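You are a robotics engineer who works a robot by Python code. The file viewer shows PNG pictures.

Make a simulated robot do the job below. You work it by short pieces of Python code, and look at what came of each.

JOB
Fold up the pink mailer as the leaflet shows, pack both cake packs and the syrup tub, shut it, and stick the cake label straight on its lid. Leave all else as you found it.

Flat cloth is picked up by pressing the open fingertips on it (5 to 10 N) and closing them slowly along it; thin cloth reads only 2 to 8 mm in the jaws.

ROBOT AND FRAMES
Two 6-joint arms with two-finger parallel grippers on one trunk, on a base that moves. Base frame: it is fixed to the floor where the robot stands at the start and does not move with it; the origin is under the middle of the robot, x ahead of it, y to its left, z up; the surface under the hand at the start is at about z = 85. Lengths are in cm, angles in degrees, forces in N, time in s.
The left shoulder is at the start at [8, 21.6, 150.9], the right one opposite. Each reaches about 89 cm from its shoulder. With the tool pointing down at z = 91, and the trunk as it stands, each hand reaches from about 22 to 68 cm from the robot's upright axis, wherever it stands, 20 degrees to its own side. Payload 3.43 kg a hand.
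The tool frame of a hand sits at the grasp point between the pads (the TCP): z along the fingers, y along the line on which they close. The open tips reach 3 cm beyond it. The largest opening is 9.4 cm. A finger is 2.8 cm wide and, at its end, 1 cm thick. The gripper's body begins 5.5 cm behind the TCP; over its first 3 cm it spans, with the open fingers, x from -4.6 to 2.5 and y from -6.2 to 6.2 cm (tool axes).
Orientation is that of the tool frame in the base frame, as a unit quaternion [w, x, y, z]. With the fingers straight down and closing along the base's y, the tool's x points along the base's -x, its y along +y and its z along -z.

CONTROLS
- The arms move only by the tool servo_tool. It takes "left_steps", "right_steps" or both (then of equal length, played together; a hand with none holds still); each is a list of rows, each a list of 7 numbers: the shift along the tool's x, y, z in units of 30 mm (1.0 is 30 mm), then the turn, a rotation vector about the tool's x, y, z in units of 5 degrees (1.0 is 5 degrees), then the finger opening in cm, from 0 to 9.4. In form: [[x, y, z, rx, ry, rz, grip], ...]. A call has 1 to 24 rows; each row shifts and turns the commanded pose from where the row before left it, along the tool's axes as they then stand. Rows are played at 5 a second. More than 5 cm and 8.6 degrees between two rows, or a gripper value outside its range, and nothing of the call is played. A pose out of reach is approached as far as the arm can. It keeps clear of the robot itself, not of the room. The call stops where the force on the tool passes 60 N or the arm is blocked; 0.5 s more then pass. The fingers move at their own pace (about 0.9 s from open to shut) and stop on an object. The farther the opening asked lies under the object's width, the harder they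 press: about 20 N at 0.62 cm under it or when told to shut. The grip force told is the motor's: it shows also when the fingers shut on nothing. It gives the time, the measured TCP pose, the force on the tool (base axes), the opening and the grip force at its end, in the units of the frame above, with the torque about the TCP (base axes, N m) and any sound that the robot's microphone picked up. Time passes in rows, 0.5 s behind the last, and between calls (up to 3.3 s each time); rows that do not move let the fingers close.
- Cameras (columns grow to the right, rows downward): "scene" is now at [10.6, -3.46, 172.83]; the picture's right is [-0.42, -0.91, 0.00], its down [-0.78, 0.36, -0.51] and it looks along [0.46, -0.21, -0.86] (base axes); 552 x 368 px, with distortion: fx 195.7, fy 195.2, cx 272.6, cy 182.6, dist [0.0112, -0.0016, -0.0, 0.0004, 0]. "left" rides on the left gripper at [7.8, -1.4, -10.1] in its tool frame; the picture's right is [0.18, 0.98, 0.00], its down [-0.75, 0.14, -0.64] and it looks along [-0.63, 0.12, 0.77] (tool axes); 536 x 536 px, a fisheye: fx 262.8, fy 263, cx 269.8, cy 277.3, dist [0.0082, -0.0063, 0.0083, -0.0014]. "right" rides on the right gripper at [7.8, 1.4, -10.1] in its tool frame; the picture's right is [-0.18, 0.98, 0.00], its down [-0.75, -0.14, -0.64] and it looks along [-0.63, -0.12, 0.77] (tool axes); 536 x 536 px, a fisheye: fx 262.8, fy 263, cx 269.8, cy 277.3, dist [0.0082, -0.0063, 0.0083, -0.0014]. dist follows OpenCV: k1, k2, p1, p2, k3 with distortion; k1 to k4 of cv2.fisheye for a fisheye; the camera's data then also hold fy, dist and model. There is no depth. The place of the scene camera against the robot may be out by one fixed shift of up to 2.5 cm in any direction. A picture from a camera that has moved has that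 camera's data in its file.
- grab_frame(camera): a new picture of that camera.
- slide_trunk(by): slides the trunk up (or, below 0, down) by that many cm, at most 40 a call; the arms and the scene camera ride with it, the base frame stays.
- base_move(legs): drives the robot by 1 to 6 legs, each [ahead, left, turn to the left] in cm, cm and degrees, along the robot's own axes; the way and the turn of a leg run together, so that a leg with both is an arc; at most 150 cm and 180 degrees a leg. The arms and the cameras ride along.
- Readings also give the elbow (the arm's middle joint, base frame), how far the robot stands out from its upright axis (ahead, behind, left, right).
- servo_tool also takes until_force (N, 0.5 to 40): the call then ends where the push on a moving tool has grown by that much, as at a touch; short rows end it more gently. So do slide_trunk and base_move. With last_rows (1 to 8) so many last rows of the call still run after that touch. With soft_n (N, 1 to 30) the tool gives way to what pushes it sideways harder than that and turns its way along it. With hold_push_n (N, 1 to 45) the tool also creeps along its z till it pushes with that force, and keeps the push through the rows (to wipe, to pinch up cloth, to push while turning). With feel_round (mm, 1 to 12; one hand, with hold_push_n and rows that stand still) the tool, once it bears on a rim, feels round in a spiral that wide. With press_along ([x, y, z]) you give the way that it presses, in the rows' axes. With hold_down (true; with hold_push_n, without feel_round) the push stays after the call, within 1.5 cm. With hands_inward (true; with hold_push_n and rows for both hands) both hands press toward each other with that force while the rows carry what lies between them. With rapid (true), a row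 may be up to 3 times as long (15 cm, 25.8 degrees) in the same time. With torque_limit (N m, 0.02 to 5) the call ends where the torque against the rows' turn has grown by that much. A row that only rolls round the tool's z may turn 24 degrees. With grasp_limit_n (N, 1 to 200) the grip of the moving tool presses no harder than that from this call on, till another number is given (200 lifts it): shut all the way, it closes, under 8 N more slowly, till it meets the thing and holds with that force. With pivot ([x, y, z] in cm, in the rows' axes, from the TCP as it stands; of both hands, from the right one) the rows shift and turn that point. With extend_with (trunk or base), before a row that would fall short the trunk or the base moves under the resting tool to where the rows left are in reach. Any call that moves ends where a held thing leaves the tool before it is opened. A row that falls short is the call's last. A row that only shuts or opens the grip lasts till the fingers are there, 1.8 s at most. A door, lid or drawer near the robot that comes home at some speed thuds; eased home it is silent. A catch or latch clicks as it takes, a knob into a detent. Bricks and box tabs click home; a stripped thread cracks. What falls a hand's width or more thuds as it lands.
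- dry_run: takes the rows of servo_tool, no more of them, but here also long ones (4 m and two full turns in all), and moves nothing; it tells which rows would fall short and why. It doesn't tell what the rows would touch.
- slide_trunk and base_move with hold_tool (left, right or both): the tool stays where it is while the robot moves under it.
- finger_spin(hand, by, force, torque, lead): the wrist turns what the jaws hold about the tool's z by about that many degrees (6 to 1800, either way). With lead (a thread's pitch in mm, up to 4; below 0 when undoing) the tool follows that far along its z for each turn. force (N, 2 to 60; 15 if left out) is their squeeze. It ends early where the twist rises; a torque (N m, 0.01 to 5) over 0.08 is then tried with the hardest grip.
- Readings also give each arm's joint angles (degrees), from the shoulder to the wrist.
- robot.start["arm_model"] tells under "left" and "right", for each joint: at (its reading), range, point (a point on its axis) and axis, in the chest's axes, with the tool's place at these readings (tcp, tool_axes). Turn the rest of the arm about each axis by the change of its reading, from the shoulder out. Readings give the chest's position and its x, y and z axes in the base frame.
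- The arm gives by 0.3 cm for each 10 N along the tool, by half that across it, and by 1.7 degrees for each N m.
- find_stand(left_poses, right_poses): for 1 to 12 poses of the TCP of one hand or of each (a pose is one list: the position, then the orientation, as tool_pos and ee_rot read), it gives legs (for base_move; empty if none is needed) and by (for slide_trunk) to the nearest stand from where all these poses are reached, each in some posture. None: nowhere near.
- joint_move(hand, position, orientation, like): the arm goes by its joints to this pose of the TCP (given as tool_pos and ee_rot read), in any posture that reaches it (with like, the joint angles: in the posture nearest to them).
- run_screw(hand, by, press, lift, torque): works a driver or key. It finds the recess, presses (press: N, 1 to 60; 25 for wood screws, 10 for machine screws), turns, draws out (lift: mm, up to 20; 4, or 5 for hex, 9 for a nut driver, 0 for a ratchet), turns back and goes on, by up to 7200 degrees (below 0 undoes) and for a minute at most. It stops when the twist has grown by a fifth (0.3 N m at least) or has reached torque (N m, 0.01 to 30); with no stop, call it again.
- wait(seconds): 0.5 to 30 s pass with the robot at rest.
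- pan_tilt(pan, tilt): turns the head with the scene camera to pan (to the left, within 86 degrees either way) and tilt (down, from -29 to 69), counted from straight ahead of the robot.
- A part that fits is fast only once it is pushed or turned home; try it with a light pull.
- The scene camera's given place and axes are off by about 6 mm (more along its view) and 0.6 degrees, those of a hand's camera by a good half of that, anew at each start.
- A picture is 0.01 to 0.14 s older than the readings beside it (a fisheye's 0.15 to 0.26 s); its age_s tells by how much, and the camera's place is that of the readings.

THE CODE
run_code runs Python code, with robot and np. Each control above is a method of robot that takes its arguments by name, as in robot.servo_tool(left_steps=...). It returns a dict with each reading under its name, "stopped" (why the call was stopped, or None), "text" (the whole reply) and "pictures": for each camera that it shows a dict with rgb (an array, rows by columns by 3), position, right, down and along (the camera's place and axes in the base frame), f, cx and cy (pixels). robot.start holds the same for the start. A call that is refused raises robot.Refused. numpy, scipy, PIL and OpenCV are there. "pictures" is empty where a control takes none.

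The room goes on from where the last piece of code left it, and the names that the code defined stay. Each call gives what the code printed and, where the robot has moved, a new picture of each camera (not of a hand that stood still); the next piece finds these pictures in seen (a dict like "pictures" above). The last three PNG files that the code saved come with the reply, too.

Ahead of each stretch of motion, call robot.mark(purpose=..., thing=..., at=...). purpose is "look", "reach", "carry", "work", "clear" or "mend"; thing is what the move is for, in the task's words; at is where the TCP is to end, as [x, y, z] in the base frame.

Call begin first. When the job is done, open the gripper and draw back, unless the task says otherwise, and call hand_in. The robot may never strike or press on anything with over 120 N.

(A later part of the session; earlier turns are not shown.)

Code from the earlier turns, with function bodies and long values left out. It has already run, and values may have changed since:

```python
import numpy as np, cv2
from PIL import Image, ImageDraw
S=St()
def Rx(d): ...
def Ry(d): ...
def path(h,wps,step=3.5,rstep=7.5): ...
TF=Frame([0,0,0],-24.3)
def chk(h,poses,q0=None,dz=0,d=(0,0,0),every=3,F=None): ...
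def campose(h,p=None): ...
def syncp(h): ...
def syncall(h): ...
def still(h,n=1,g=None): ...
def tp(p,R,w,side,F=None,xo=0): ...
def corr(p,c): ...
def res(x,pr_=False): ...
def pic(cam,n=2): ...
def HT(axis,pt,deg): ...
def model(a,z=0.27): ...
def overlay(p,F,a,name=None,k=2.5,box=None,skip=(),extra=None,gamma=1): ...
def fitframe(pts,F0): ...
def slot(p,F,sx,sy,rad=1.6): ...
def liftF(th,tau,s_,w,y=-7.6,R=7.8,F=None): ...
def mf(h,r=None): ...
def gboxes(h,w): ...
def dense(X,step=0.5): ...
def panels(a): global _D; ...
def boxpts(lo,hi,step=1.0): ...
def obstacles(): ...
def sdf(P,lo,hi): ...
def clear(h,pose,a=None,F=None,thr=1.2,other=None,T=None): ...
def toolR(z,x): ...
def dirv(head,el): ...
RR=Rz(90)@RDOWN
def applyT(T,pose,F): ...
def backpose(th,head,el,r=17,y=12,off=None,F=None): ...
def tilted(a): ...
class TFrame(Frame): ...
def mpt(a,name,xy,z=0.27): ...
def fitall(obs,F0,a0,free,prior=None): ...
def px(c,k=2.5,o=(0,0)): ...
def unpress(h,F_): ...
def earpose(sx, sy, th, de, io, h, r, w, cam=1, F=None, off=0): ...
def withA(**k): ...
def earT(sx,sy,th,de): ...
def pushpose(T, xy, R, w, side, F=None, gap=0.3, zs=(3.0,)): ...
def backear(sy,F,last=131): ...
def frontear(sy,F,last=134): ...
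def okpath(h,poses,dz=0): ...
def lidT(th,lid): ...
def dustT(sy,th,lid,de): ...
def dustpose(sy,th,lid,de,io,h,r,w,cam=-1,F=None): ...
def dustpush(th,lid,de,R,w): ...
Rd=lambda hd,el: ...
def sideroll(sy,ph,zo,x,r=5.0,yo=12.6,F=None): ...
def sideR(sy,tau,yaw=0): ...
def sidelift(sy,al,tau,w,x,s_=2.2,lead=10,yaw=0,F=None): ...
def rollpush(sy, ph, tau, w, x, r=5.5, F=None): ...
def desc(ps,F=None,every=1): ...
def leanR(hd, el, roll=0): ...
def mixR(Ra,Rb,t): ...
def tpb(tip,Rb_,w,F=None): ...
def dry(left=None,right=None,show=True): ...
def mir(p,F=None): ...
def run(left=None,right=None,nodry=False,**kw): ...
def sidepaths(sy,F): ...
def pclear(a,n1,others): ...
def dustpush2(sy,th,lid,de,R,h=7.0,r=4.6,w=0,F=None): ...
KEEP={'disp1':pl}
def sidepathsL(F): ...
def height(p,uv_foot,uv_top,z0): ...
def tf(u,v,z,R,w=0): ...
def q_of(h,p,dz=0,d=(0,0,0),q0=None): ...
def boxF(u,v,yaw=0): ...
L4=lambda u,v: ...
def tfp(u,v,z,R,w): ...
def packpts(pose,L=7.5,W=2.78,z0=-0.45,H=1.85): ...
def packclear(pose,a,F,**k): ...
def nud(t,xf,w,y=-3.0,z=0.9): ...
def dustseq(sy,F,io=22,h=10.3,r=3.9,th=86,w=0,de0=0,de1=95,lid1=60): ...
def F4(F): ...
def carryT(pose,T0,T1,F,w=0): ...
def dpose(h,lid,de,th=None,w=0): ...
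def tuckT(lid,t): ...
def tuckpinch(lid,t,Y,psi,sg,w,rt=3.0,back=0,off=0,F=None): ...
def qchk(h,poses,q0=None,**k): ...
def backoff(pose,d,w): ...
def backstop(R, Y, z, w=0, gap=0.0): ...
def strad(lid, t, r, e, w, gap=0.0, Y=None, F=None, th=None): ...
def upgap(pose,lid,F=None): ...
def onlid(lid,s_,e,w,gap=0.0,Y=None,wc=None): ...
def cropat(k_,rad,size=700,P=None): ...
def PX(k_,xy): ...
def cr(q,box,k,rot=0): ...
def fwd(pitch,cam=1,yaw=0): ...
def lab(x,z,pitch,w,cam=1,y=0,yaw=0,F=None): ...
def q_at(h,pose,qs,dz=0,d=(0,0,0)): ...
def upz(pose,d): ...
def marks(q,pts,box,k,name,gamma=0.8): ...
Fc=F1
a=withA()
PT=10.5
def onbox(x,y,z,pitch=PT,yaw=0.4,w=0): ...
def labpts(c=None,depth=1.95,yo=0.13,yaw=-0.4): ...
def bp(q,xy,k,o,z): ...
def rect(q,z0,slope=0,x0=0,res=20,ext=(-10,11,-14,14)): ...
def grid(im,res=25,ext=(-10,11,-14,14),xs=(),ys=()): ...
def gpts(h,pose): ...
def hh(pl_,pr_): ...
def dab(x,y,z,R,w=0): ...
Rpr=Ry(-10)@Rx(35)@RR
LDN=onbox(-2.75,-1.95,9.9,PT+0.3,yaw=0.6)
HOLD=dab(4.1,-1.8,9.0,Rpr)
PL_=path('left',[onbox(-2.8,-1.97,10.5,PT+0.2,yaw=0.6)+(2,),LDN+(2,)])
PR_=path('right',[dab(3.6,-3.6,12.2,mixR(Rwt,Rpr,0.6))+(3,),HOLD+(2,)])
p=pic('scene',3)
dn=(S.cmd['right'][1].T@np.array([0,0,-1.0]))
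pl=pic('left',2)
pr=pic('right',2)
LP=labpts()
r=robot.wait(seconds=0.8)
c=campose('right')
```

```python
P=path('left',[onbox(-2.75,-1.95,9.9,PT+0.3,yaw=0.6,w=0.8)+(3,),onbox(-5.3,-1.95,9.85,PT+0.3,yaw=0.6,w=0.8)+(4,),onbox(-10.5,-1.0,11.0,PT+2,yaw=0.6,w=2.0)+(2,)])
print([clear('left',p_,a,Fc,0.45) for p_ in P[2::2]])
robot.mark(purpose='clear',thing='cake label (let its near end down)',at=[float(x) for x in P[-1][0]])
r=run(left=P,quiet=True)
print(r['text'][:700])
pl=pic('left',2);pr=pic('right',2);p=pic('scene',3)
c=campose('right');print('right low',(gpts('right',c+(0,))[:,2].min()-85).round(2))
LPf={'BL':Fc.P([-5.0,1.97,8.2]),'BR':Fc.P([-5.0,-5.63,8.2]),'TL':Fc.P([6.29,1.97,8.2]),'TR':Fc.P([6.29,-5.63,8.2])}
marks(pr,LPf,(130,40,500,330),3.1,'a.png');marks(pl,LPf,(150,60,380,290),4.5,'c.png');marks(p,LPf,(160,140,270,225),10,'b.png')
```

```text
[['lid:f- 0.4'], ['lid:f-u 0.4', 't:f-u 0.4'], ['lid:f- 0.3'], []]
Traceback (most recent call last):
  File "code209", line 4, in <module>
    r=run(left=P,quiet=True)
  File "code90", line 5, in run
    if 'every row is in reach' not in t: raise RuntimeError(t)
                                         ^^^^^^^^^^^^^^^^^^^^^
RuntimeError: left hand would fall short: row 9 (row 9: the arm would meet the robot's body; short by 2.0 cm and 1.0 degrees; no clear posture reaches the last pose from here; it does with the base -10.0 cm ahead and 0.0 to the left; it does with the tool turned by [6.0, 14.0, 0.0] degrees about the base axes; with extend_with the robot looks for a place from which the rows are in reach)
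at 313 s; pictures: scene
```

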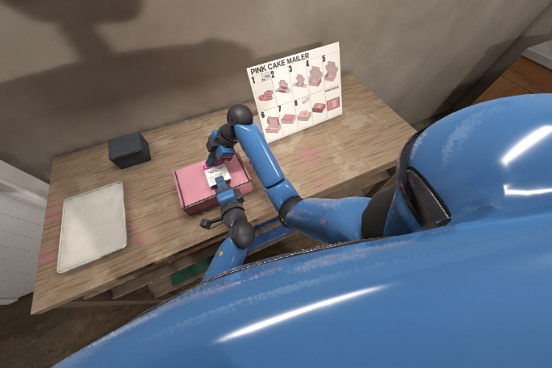

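```python
P=path('left',[onbox(-2.75,-1.95,9.9,PT+0.3,yaw=0.6,w=0.8)+(3,),onbox(-5.3,-1.95,9.85,PT+0.3,yaw=0.6,w=0.8)+(4,),onbox(-6.8,-1.9,10.1,PT+1.5,yaw=-1,w=0.8)+(1,)])
robot.mark(purpose='clear',thing='cake label (let its near end down)',at=[float(x) for x in P[-1][0]])
r=run(left=P,quiet=True)
print(r['text'][:700])
pl=pic('left',2);pr=pic('right',2);p=pic('scene',3)
c=campose('right');print('right low',(gpts('right',c+(0,))[:,2].min()-85).round(2))
LPf={'BL':Fc.P([-5.0,1.97,8.2]),'BR':Fc.P([-5.0,-5.63,8.2]),'TL':Fc.P([6.29,1.97,8.2]),'TR':Fc.P([6.29,-5.63,8.2])}
marks(pr,LPf,(130,40,500,330),3.1,'a.png');marks(pl,LPf,(150,60,380,290),4.5,'c.png');marks(p,LPf,(160,140,270,225),10,'b.png')
```

```text
time: 316.1
left_tool_pos: [25.57, -49.82, 95.76]
left_ee_rot: [0.528, 0.657, 0.42, 0.337]
left_ft_force: [-0.4, -0.2, -0.1]
left_moment: [0.01, 0.01, 0.02]
left_width: 0.8
left_gripper_force: 0.0
left_joint angles: [-59.0, -12.8, 0.0, 121.5, -66.2, -65.7, -27.5]
left_elbow: [3.94, -10.27, 93.29]
right_tool_pos: [38.28, -56.02, 96.36]
right_ee_rot: [0.296, -0.54, 0.782, 0.096]
right_ft_force: [0.5, 0.4, -0.5]
right_still pressing with: 3.5
right_moment: [0.0, -0.02, 0.0]
right_width: 0.01
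right_gripper_force: 16.1
right_joint angles: [-9.8, 23.3, 0.0, 101.3, 34.7, -105.5, -68.7]
right_elbow: [3.64, -58.63, 97.84]
left joints allow a turn about the tool's z of: [140.0, -200.0]
trunk travel le
right low 7.93
at 316 s; pictures: scene, right, left, a.png, c.png, b.png
```

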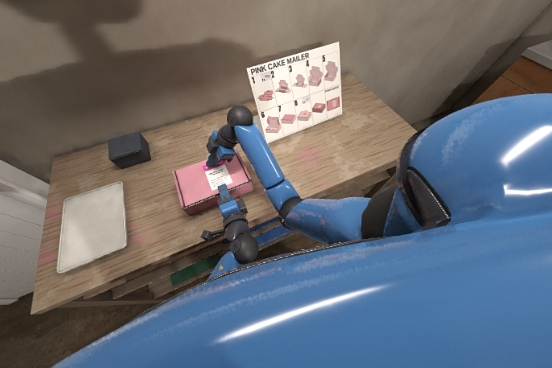

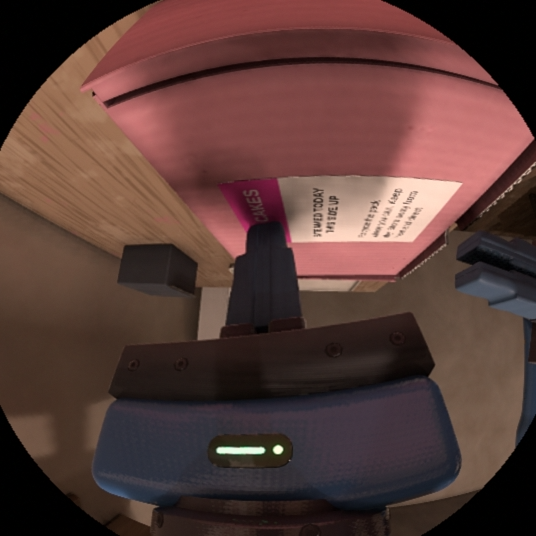

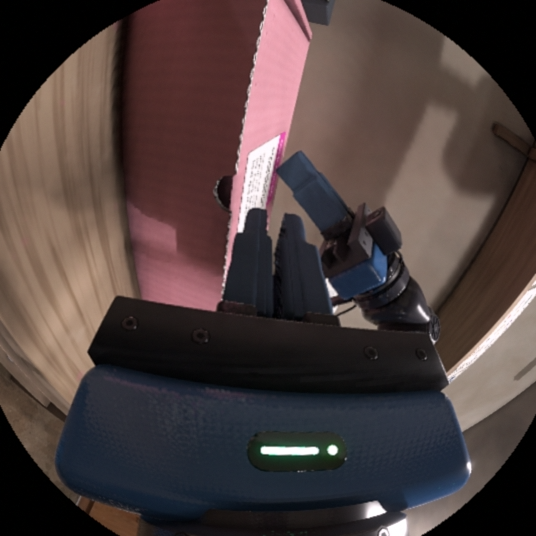

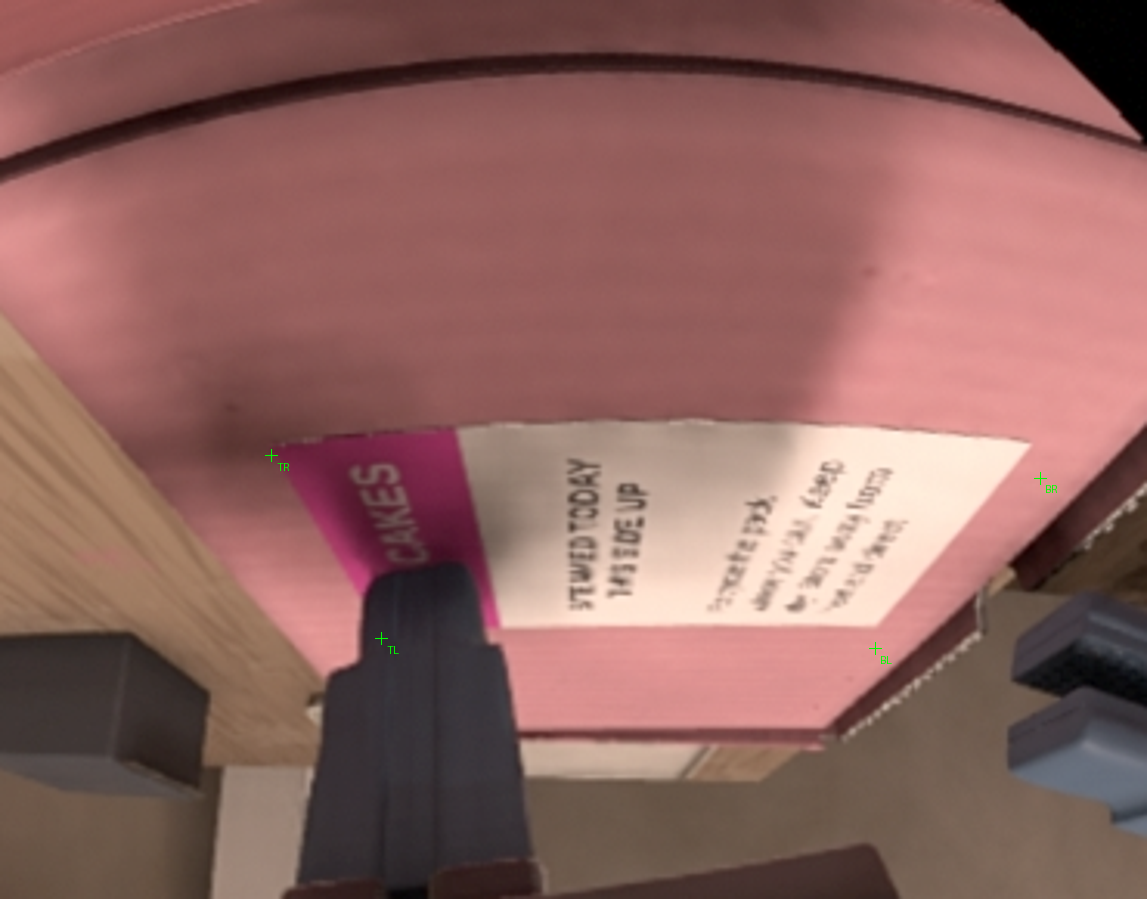

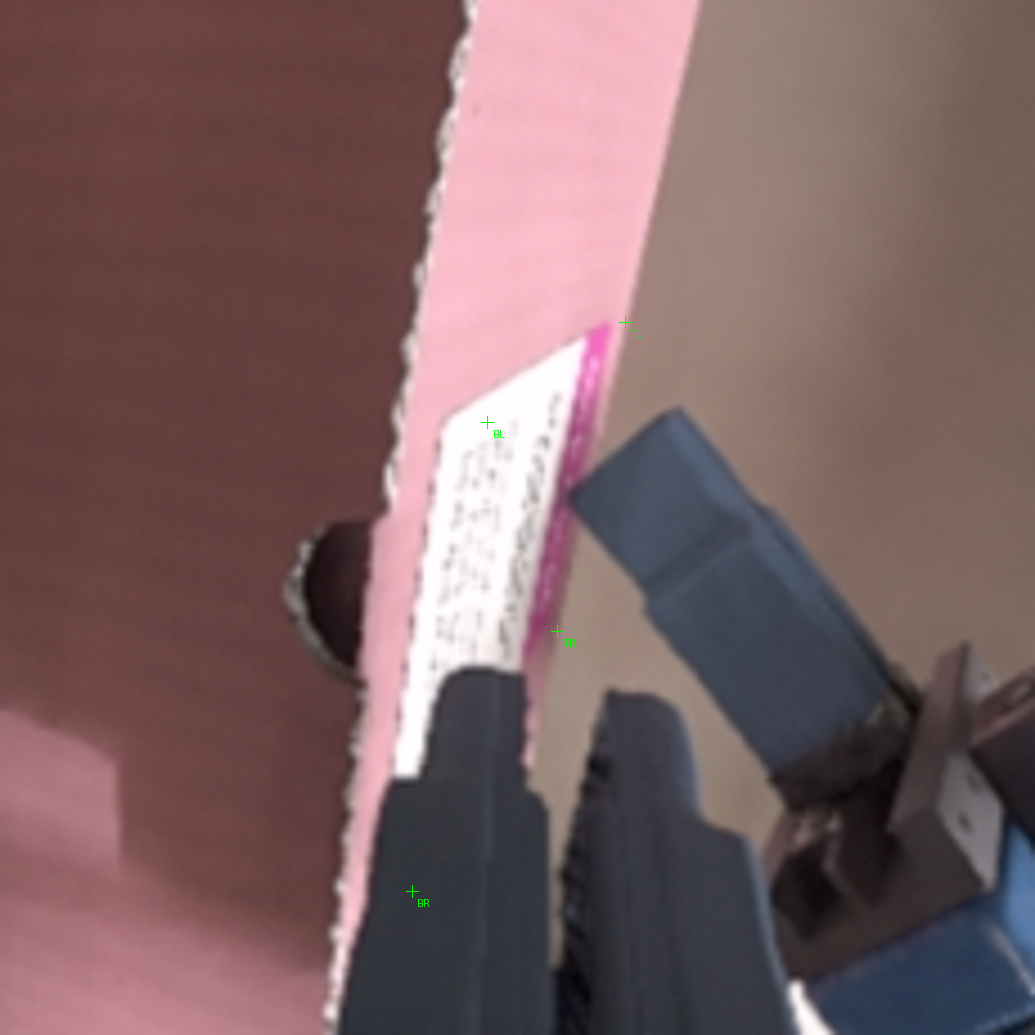

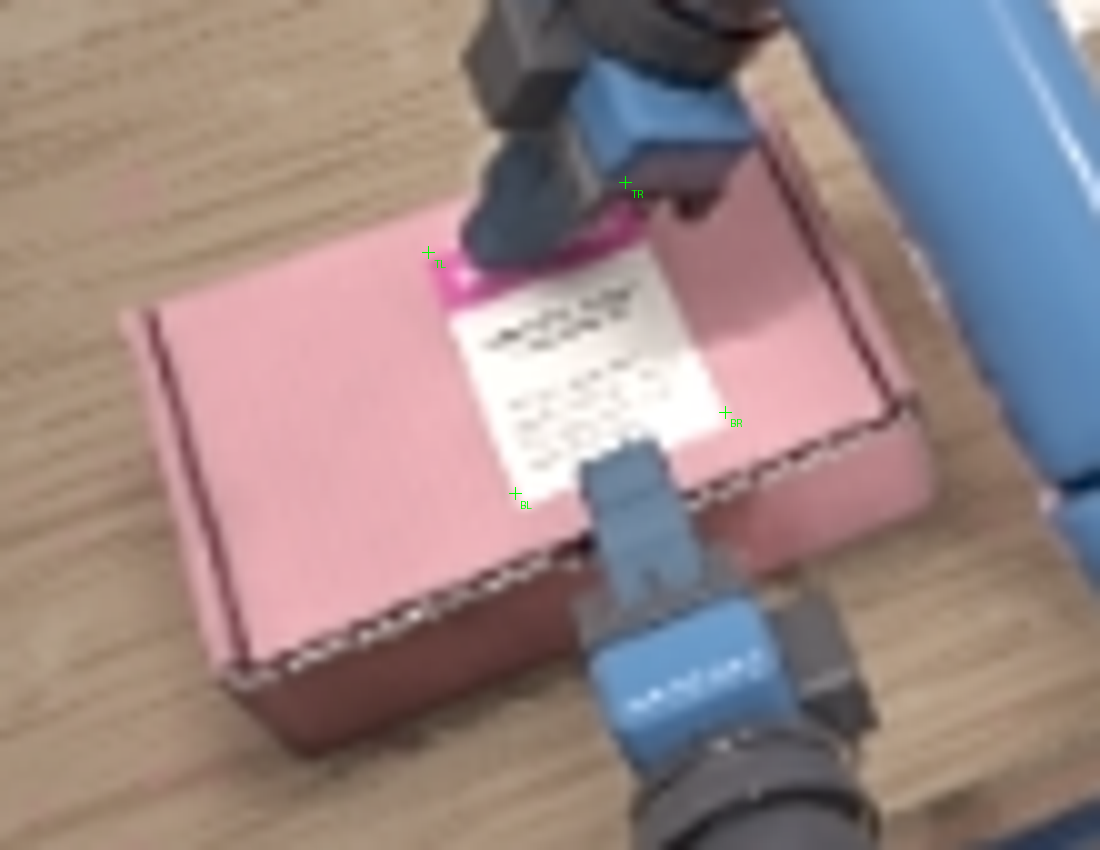

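```python
syncp('right');syncp('left')
cr_=S.cmd['right'];print(Fc.inv(cr_[0]).round(2),Fc.inv(dab(4.1,-1.8,7.93,Rpr)[0]).round(2))
Rp2=Ry(-12)@Rx(35)@RR
PR_=path('right',[dab(3.6,-1.8,8.9,Rpr)+(2,),dab(1.0,-1.8,8.9,Rp2)+(2,),dab(0.6,-1.8,7.75,Rp2)+(2,)])
PL_=path('left',[onbox(-7.2,2.5,12.5,16,yaw=-7,w=2.5),onbox(-6.5,17,17,22,yaw=-15,w=5)])
chk('left',PL_,every=2,F=TF);chk('right',PR_,every=2,F=TF)
n_=max(len(PL_),len(PR_));print([hh(PL_[min(i,len(PL_)-1)],PR_[min(i,len(PR_)-1)]) for i in range(n_)],[clear('left',p_,a,Fc,1.0) for p_ in PL_])
robot.mark(purpose='work',thing='cake label (press it on; left hand draws back)',at=[float(x) for x in PR_[-1][0]])
r=run(left=PL_,right=PR_,quiet=True)
print('F',r['right_ft_force'],'low',(gpts('right',campose('right')+(0,))[:,2].min()-85).round(2))
dn=(S.cmd['right'][1].T@np.array([0,0,-1.0]))
r=run(right=still('right',7,0),hold_push_n=11,press_along=[float(x) for x in dn])
pr=pic('right',2)
print('low',(gpts('right',campose('right')+(0,))[:,2].min()-85).round(2),mf('right'))
marks(pr,LPf,(90,40,460,330),3.1,'a.png')
```

```text
[ 4.34 -2.19 11.31] [ 4.34 -2.37 11.31]
0 [-55. -17. 128. -59. -61. -34.] e0.00 mg19 dq7 elb [ 6. -6. 94.] wr [ 24. -31. 102.] 
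2 [-42. -23. 139. -41. -54. -52.] e0.00 mg8 dq9 elb [ 2. -4. 95.] wr [ 24. -25. 105.] 
4 [-21. -27. 146. -12. -50. -79.] e0.00 mg1 dq16 elb [-2. -7. 96.] wr [ 25. -18. 108.] BAD
5 [ -9. -27. 149.   5. -53. -94.] e0.00 mg-2 dq17 elb [ -3. -10.  96.] wr [ 25. -14. 109.] BAD
6 [   4.  -25.  151.   20.  -60. -107.] e0.00 mg-4 dq15 elb [ -2. -12.  95.] wr [ 26. -11. 111.] BAD
0 [ -10.   23.  103.   34. -106.  -68.] e0.00 mg9 dq1 elb [ 27. -52.  98.] wr [ 55. -47. 113.] 
2 [ -10.   21.  107.   34. -107.  -67.] e0.00 mg8 dq3 elb [ 26. -52.  97.] wr [ 53. -47. 114.] 
4 [ -10.   18.  110.   34. -107.  -67.] e0.00 mg8 dq1 elb [ 24. -52.  96.] wr [ 51. -47. 113.] 
5 [ -10.   17.  110.   34. -106.  -68.] e0.00 mg9 dq1 elb [ 24. -52.  96.] wr [ 51. -47. 113.] 
[np.float64(5.1), np.float64(5.5), np.float64(5.9), np.float64(8.5), np.float64(11.4), np.float64(14.4), np.float64(17.3)] [[], [], [], [], [], [], []]
Traceback (most recent call last):
  File "code211", line 9, in <module>
    r=run(left=PL_,right=PR_,quiet=True)
  File "code90", line 5, in run
    if 'every row is in reach' not in t: raise RuntimeError(t)
                                         ^^^^^^^^^^^^^^^^^^^^^
RuntimeError: left hand would fall short: row 6, 7 (row 6: joint 3 at its end (1 is at the shoulder); short by 2.9 cm and 2.0 degrees; the last pose is in reach with the trunk moved by 5.0 cm; with extend_with the robot looks for a place from which the rows are in reach)
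at 316 s; pictures: scene
```

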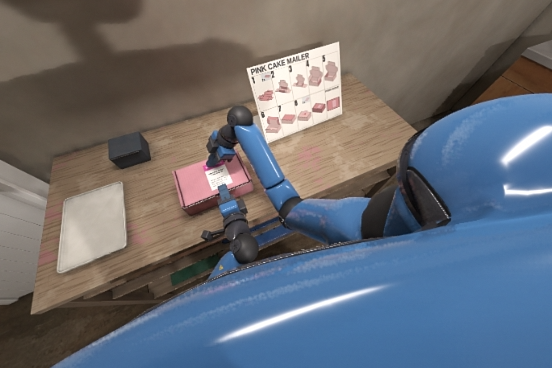

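```python
PL_=path('left',[onbox(-6.6,2.5,12.3,15,yaw=-7,w=2.5),onbox(-2.5,18,14.5,18,yaw=-15,w=5)])
chk('left',PL_,every=2,F=TF)
n_=max(len(PL_),len(PR_));print([hh(PL_[min(i,len(PL_)-1)],PR_[min(i,len(PR_)-1)]) for i in range(n_)],[clear('left',p_,a,Fc,1.2) for p_ in PL_])
robot.mark(purpose='work',thing='cake label (press it on; left hand draws back)',at=[float(x) for x in PR_[-1][0]])
r=run(left=PL_,right=PR_,quiet=True)
print('F',r['right_ft_force'],'low',(gpts('right',campose('right')+(0,))[:,2].min()-85).round(2))
dn=(S.cmd['right'][1].T@np.array([0,0,-1.0]))
r=run(right=still('right',7,0),hold_push_n=11,press_along=[float(x) for x in dn])
pr=pic('right',2)
print('low',(gpts('right',campose('right')+(0,))[:,2].min()-85).round(2),mf('right'))
marks(pr,LPf,(90,40,460,330),3.1,'a.png')
```

```text
0 [-54. -17. 127. -60. -60. -34.] e0.00 mg20 dq6 elb [ 6. -6. 94.] wr [ 24. -31. 102.] 
2 [-39. -23. 136. -41. -49. -51.] e0.00 mg11 dq10 elb [ 2. -5. 95.] wr [ 25. -24. 104.] 
4 [-17. -25. 140.  -7. -42. -83.] e0.00 mg7 dq19 elb [-2. -8. 95.] wr [ 27. -17. 105.] 
6 [   7.  -22.  141.   26.  -51. -114.] e0.00 mg6 dq15 elb [ -0. -13.  95.] wr [ 29.  -9. 107.] 
[np.float64(5.0), np.float64(5.4), np.float64(6.2), np.float64(9.1), np.float64(11.6), np.float64(14.2), np.float64(17.0)] [['f:f- 1.0', 'lid:f- 0.9', 't:f- 0.9'], [], [], [], [], [], []]
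F [0.3, -0.9, 1.2] low 7.69
t 319.6 stopped: None
  right pos [ 0.83 -2.54 11.11] z [ 0.17  0.58 -0.8 ] y [-0.98  0.   -0.21] F [ 2.3 -0.4 10.9] M [ 0.05 -0.09  0.  ] w 0.01 gf 15.5 err [ 0.05 -0.16 -0.04] 0.2 q [-10.3, 17.3, 0.0, 109.8, 34.2, -105.8, -68.1]
  > right joints allow a turn about the tool's z of: [240.0, -100.0]
low 7.66 [ 2.32 -1.04  9.27]
at 320 s; pictures: scene, right, left, a.png
```

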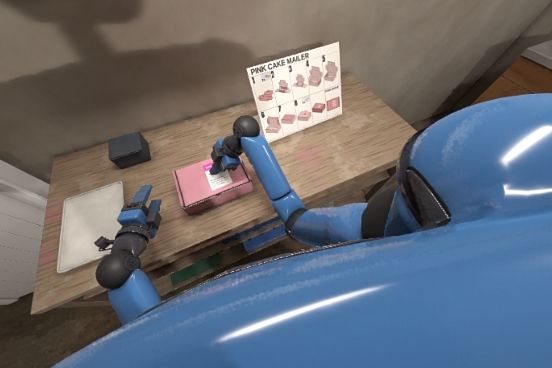

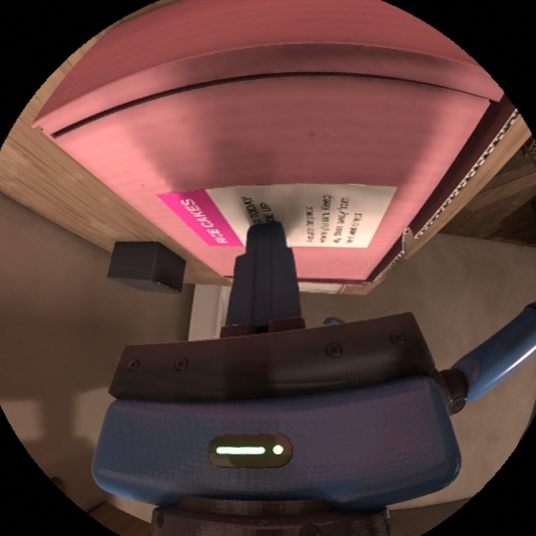

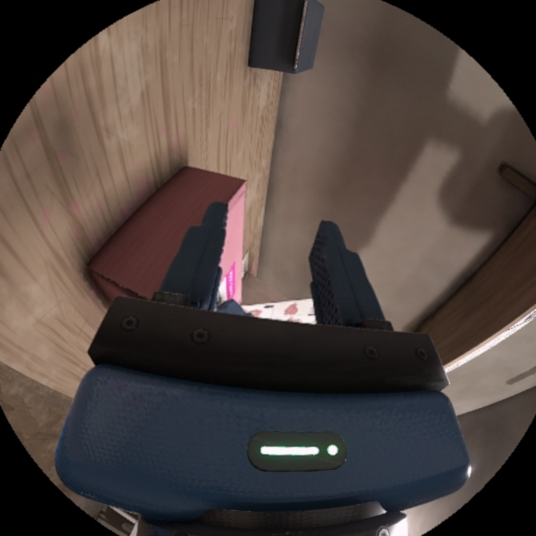

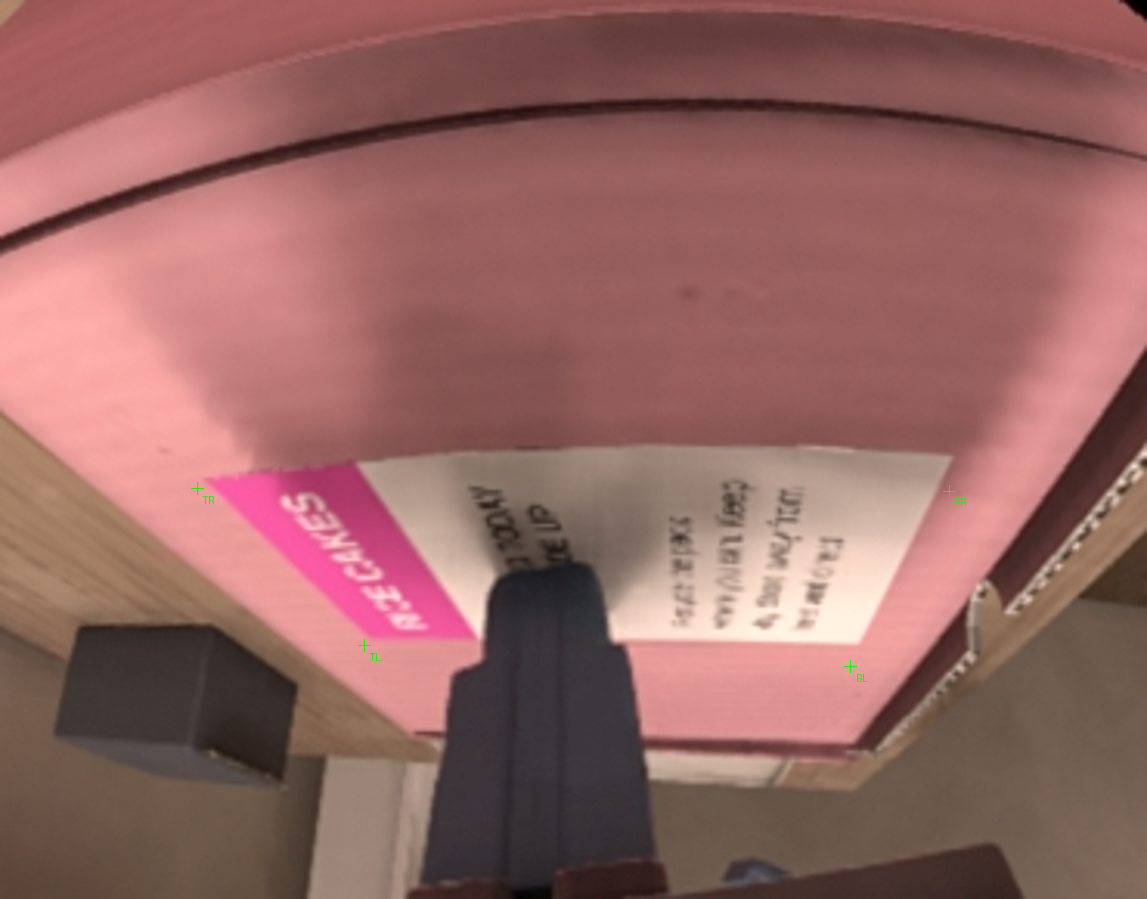

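```python
unpress('right',0);c=S.cmd['right'];S.cmd['right']=(c[0]+np.array([0,0,-0.28]),c[1])
zc=lambda x:7.68+0.042*(x-0.6)
def dabs(p0,spots,R=Rp2):
    W=[];x0,y0=p0
    for x,y in spots:
        W+=[dab(x0,y0,zc(x0)+0.8,R)+(1,),dab(x,y,zc(x)+0.8,R),dab(x,y,zc(x)-0.27,R)+(2,),dab(x,y,zc(x)-0.27,R)+(2,)];x0,y0=x,y
    return path('right',W)
P=dabs((0.6,-1.9),[(4.6,0.3),(-3.3,0.3)])
robot.mark(purpose='work',thing='cake label (press its corners on)',at=[float(x) for x in P[-1][0]])
r=run(right=P,quiet=True)
print(len(P),r['right_ft_force'],'low',(gpts('right',campose('right')+(0,))[:,2].min()-85).round(2),Fc.inv(campose('right')[0]).round(2),Fc.inv(P[-1][0]).round(2))
```

```text
15 [-0.7, -0.8, 9.4] low 7.49 [-3.07 -0.41 10.88] [-3.11 -0.27 10.64]
at 323 s; pictures: scene, right
```

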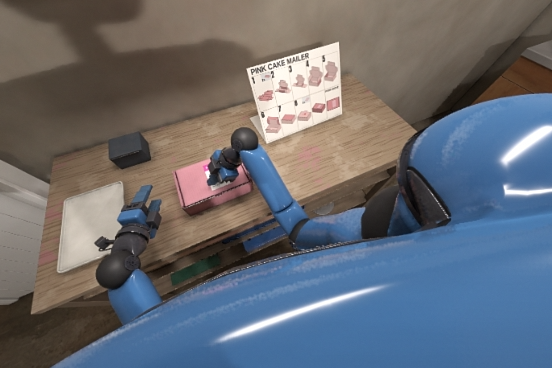

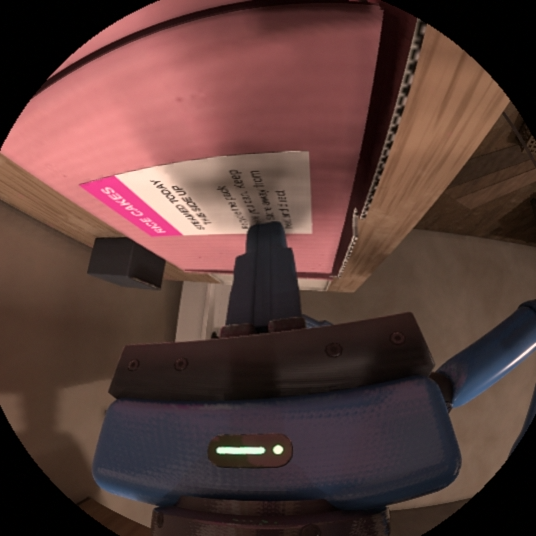

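```python
P=dabs((-3.3,0.3),[(-3.3,-3.9),(4.6,-3.9)])
robot.mark(purpose='work',thing='cake label (press its corners on)',at=[float(x) for x in P[-1][0]])
r=run(right=P,quiet=True)
print(len(P),r['right_ft_force'],'low',(gpts('right',campose('right')+(0,))[:,2].min()-85).round(2))
Rend=Ry(-33)@Rx(28)@RR
P=path('right',[dab(4.6,-4.1,9.4,Rp2)+(1,),tp([4,-7,13.5],mixR(Rp2,Rend,0.5),4,0,Fc),tp([2.5,-11,18],Rend,7,0,Fc)])
chk('right',P,every=2,F=TF);print([clear('right',p_,a,Fc,1.0) for p_ in P])
robot.mark(purpose='clear',thing='pink mailer with its label',at=[float(x) for x in P[-1][0]])
r=run(right=P,quiet=True)
print(r['text'][:620])
pr=pic('right',3);p=pic('scene',3);pl=pic('left',2)
Image.fromarray(pr['rgb']).crop((150,20,490,330)).resize((1122,1023),Image.BICUBIC).save('a.png')
Image.fromarray(np.hstack([grid(rect(q,8.0,res=25,ext=(-11,11,-14,14)),ext=(-11,11,-14,14),xs=(8.35,-7.1,6.25,-5.05),ys=(11.3,-11.3,1.9,-5.7)) for q in (p,pr)])).save('b.png')
Image.fromarray(p['rgb']).crop((30,30,360,290)).resize((1320,1040),Image.BICUBIC).save('c.png')
```

```text
15 [1.1, -1.1, 9.3] low 7.8
0 [  -7.   24.  103.   35. -107.  -71.] e0.00 mg8 dq2 elb [ 28. -53.  98.] wr [ 55. -50. 114.] 
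2 [  -3.   19.  116.   32. -108.  -75.] e0.00 mg7 dq6 elb [ 25. -54.  97.] wr [ 50. -52. 117.] 
4 [   1.   17.  129.   31. -110.  -79.] e0.00 mg5 dq6 elb [ 24. -55.  96.] wr [ 45. -55. 120.] 
[[], [], [], [], []]
time: 327.4
left_tool_pos: [38.03, -32.92, 100.42]
left_ee_rot: [0.529, 0.732, 0.349, 0.25]
left_ft_force: [0.3, -0.8, 0.5]
left_moment: [0.0, 0.01, -0.04]
left_width: 5.02
left_gripper_force: 0.0
left_joint angles: [7.0, -21.8, 0.0, 140.7, 26.6, -51.6, -114.1]
left_elbow: [-5.18, -11.71, 94.84]
right_tool_pos: [31.03, -64.19, 105.11]
right_ee_rot: [0.345, -0.564, 0.743, -0.101]
right_ft_force: [0.0, -1.1, 0.4]
right_moment: [-0.02, 0.04, -0.01]
right_width: 6.91
right_gripper_force: 0.0
right_joint angles: [0.9, 17.2, 0.0, 128.5, 31.2, -110.6, -79.2]
right_elbow: [-0.82, -60.41, 96.24]
right joints allow a turn
at 327 s; pictures: scene, right, a.png, b.png, c.png
```

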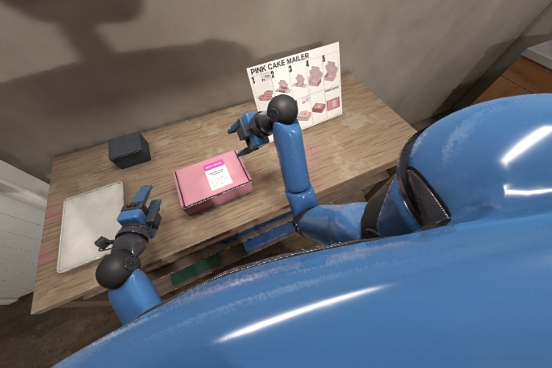

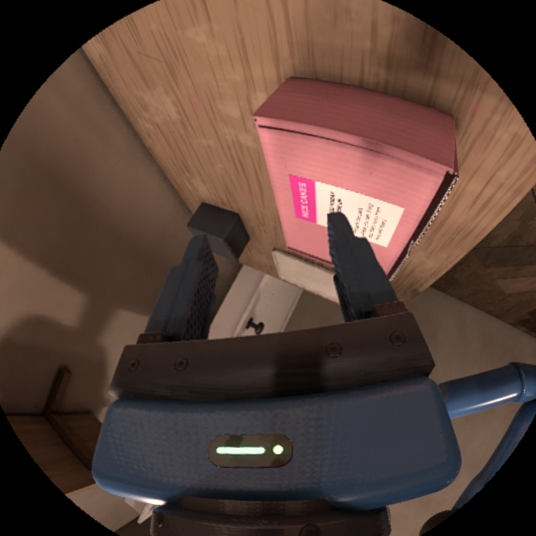

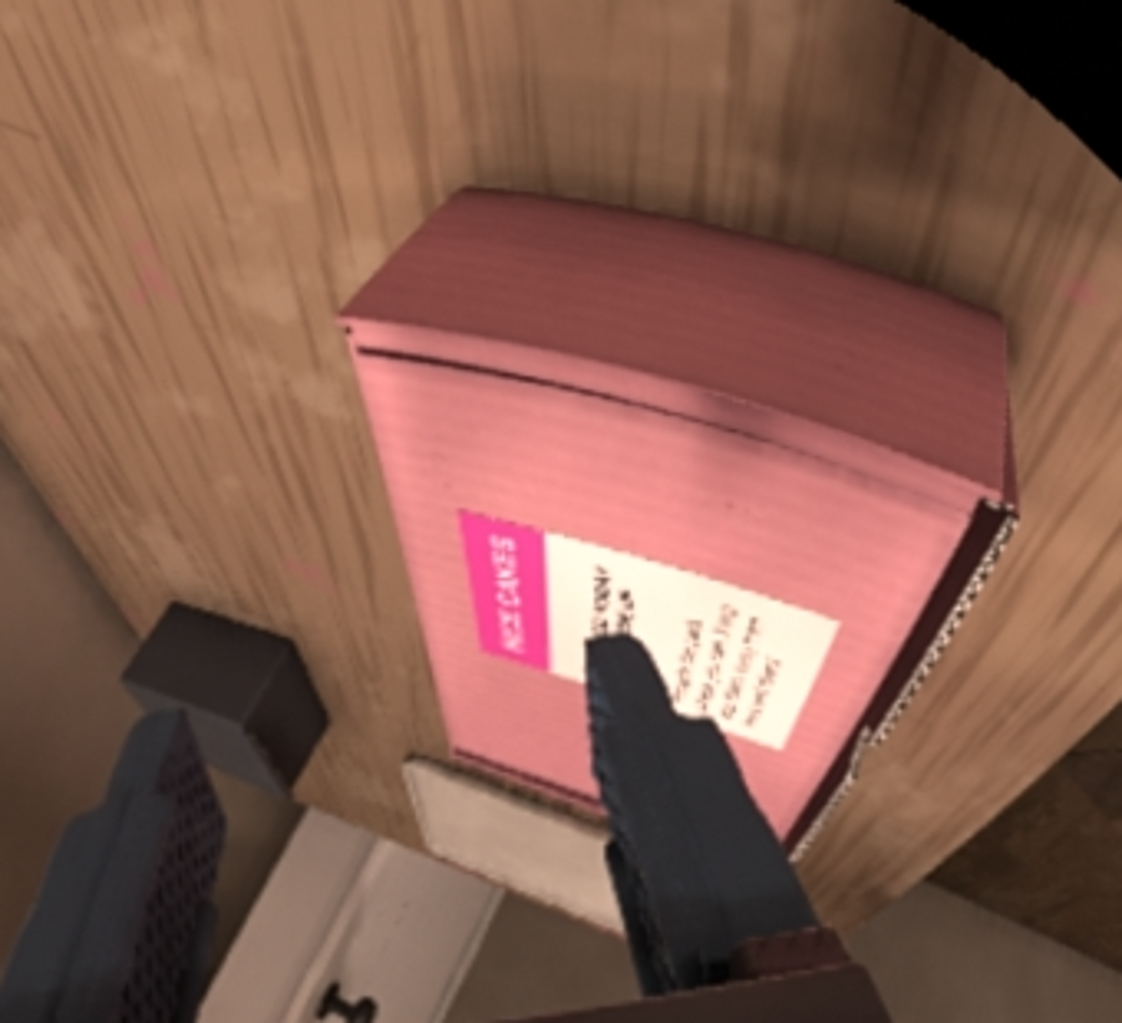

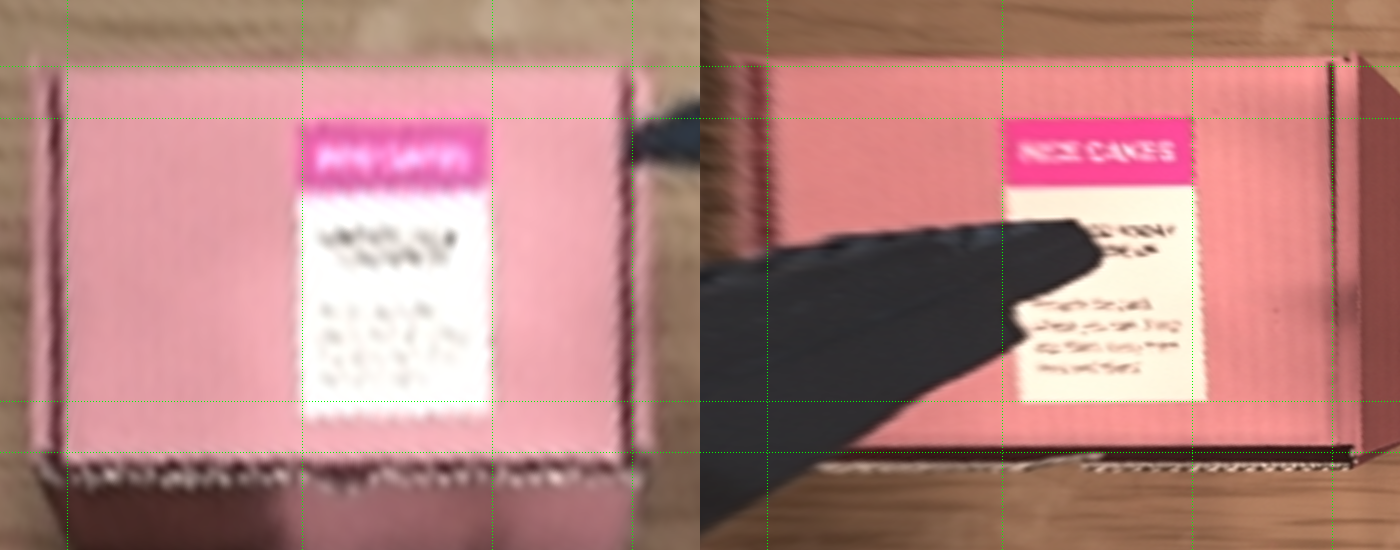

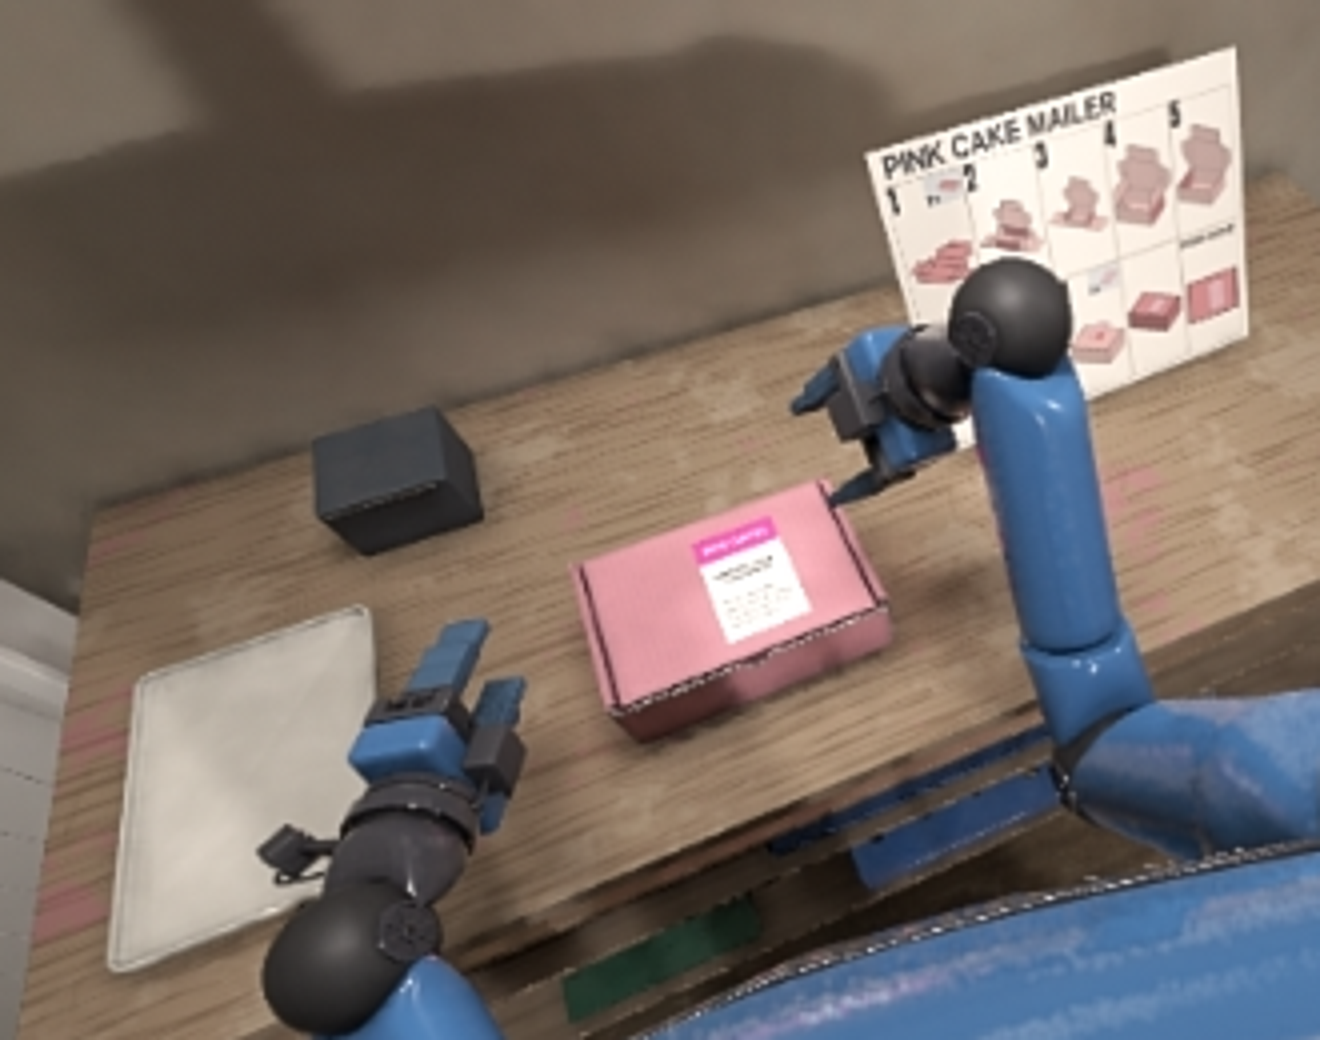

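```python
KEEP['endR']=pr;KEEP['endS']=p
robot.mark(purpose='clear',thing='finished pink mailer',at=[float(x) for x in campose('right')[0]+np.array([0,0,14])])
r=robot.slide_trunk(by=14);S.r=r;syncp('left');syncp('right')
print(r['stopped'],r['text'][:560])
pr=pic('right',3);p=pic('scene',3);pl=pic('left',2)
Image.fromarray(pr['rgb']).crop((230,0,480,260)).resize((1000,1040),Image.BICUBIC).save('a.png')
Image.fromarray(np.hstack([grid(rect(q,8.1,0.05,8.35,res=25,ext=(-11,11,-14,14)),ext=(-11,11,-14,14),xs=(8.35,-7.1,6.25,-5.05),ys=(11.3,-11.3,1.9,-5.7)) for q in (p,pr)])).save('b.png')
Image.fromarray(p['rgb']).crop((60,60,360,290)).resize((1200,920),Image.BICUBIC).save('c.png')
```

```text
None time: 329.6
left_tool_pos: [37.98, -32.86, 114.26]
left_ee_rot: [0.529, 0.732, 0.349, 0.25]
left_ft_force: [0.4, -0.1, 0.5]
left_moment: [-0.01, 0.0, 0.01]
left_width: 5.02
left_gripper_force: 0.1
left_joint angles: [6.9, -21.8, 0.0, 140.6, 26.5, -51.6, -114.0]
left_elbow: [-5.25, -11.53, 108.61]
right_tool_pos: [31.12, -64.04, 119.09]
right_ee_rot: [0.345, -0.563, 0.744, -0.099]
right_ft_force: [0.1, 0.0, 0.0]
right_moment: [-0.02, -0.02, 0.0]
right_width: 6.91
right_gripper_force: 0.0
right_joint angles: [0.8, 17.2, 0.0, 128.4, 31.1, -110.6, -79.2]
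rig
at 330 s; pictures: scene, right, left, a.png, b.png, c.png
```

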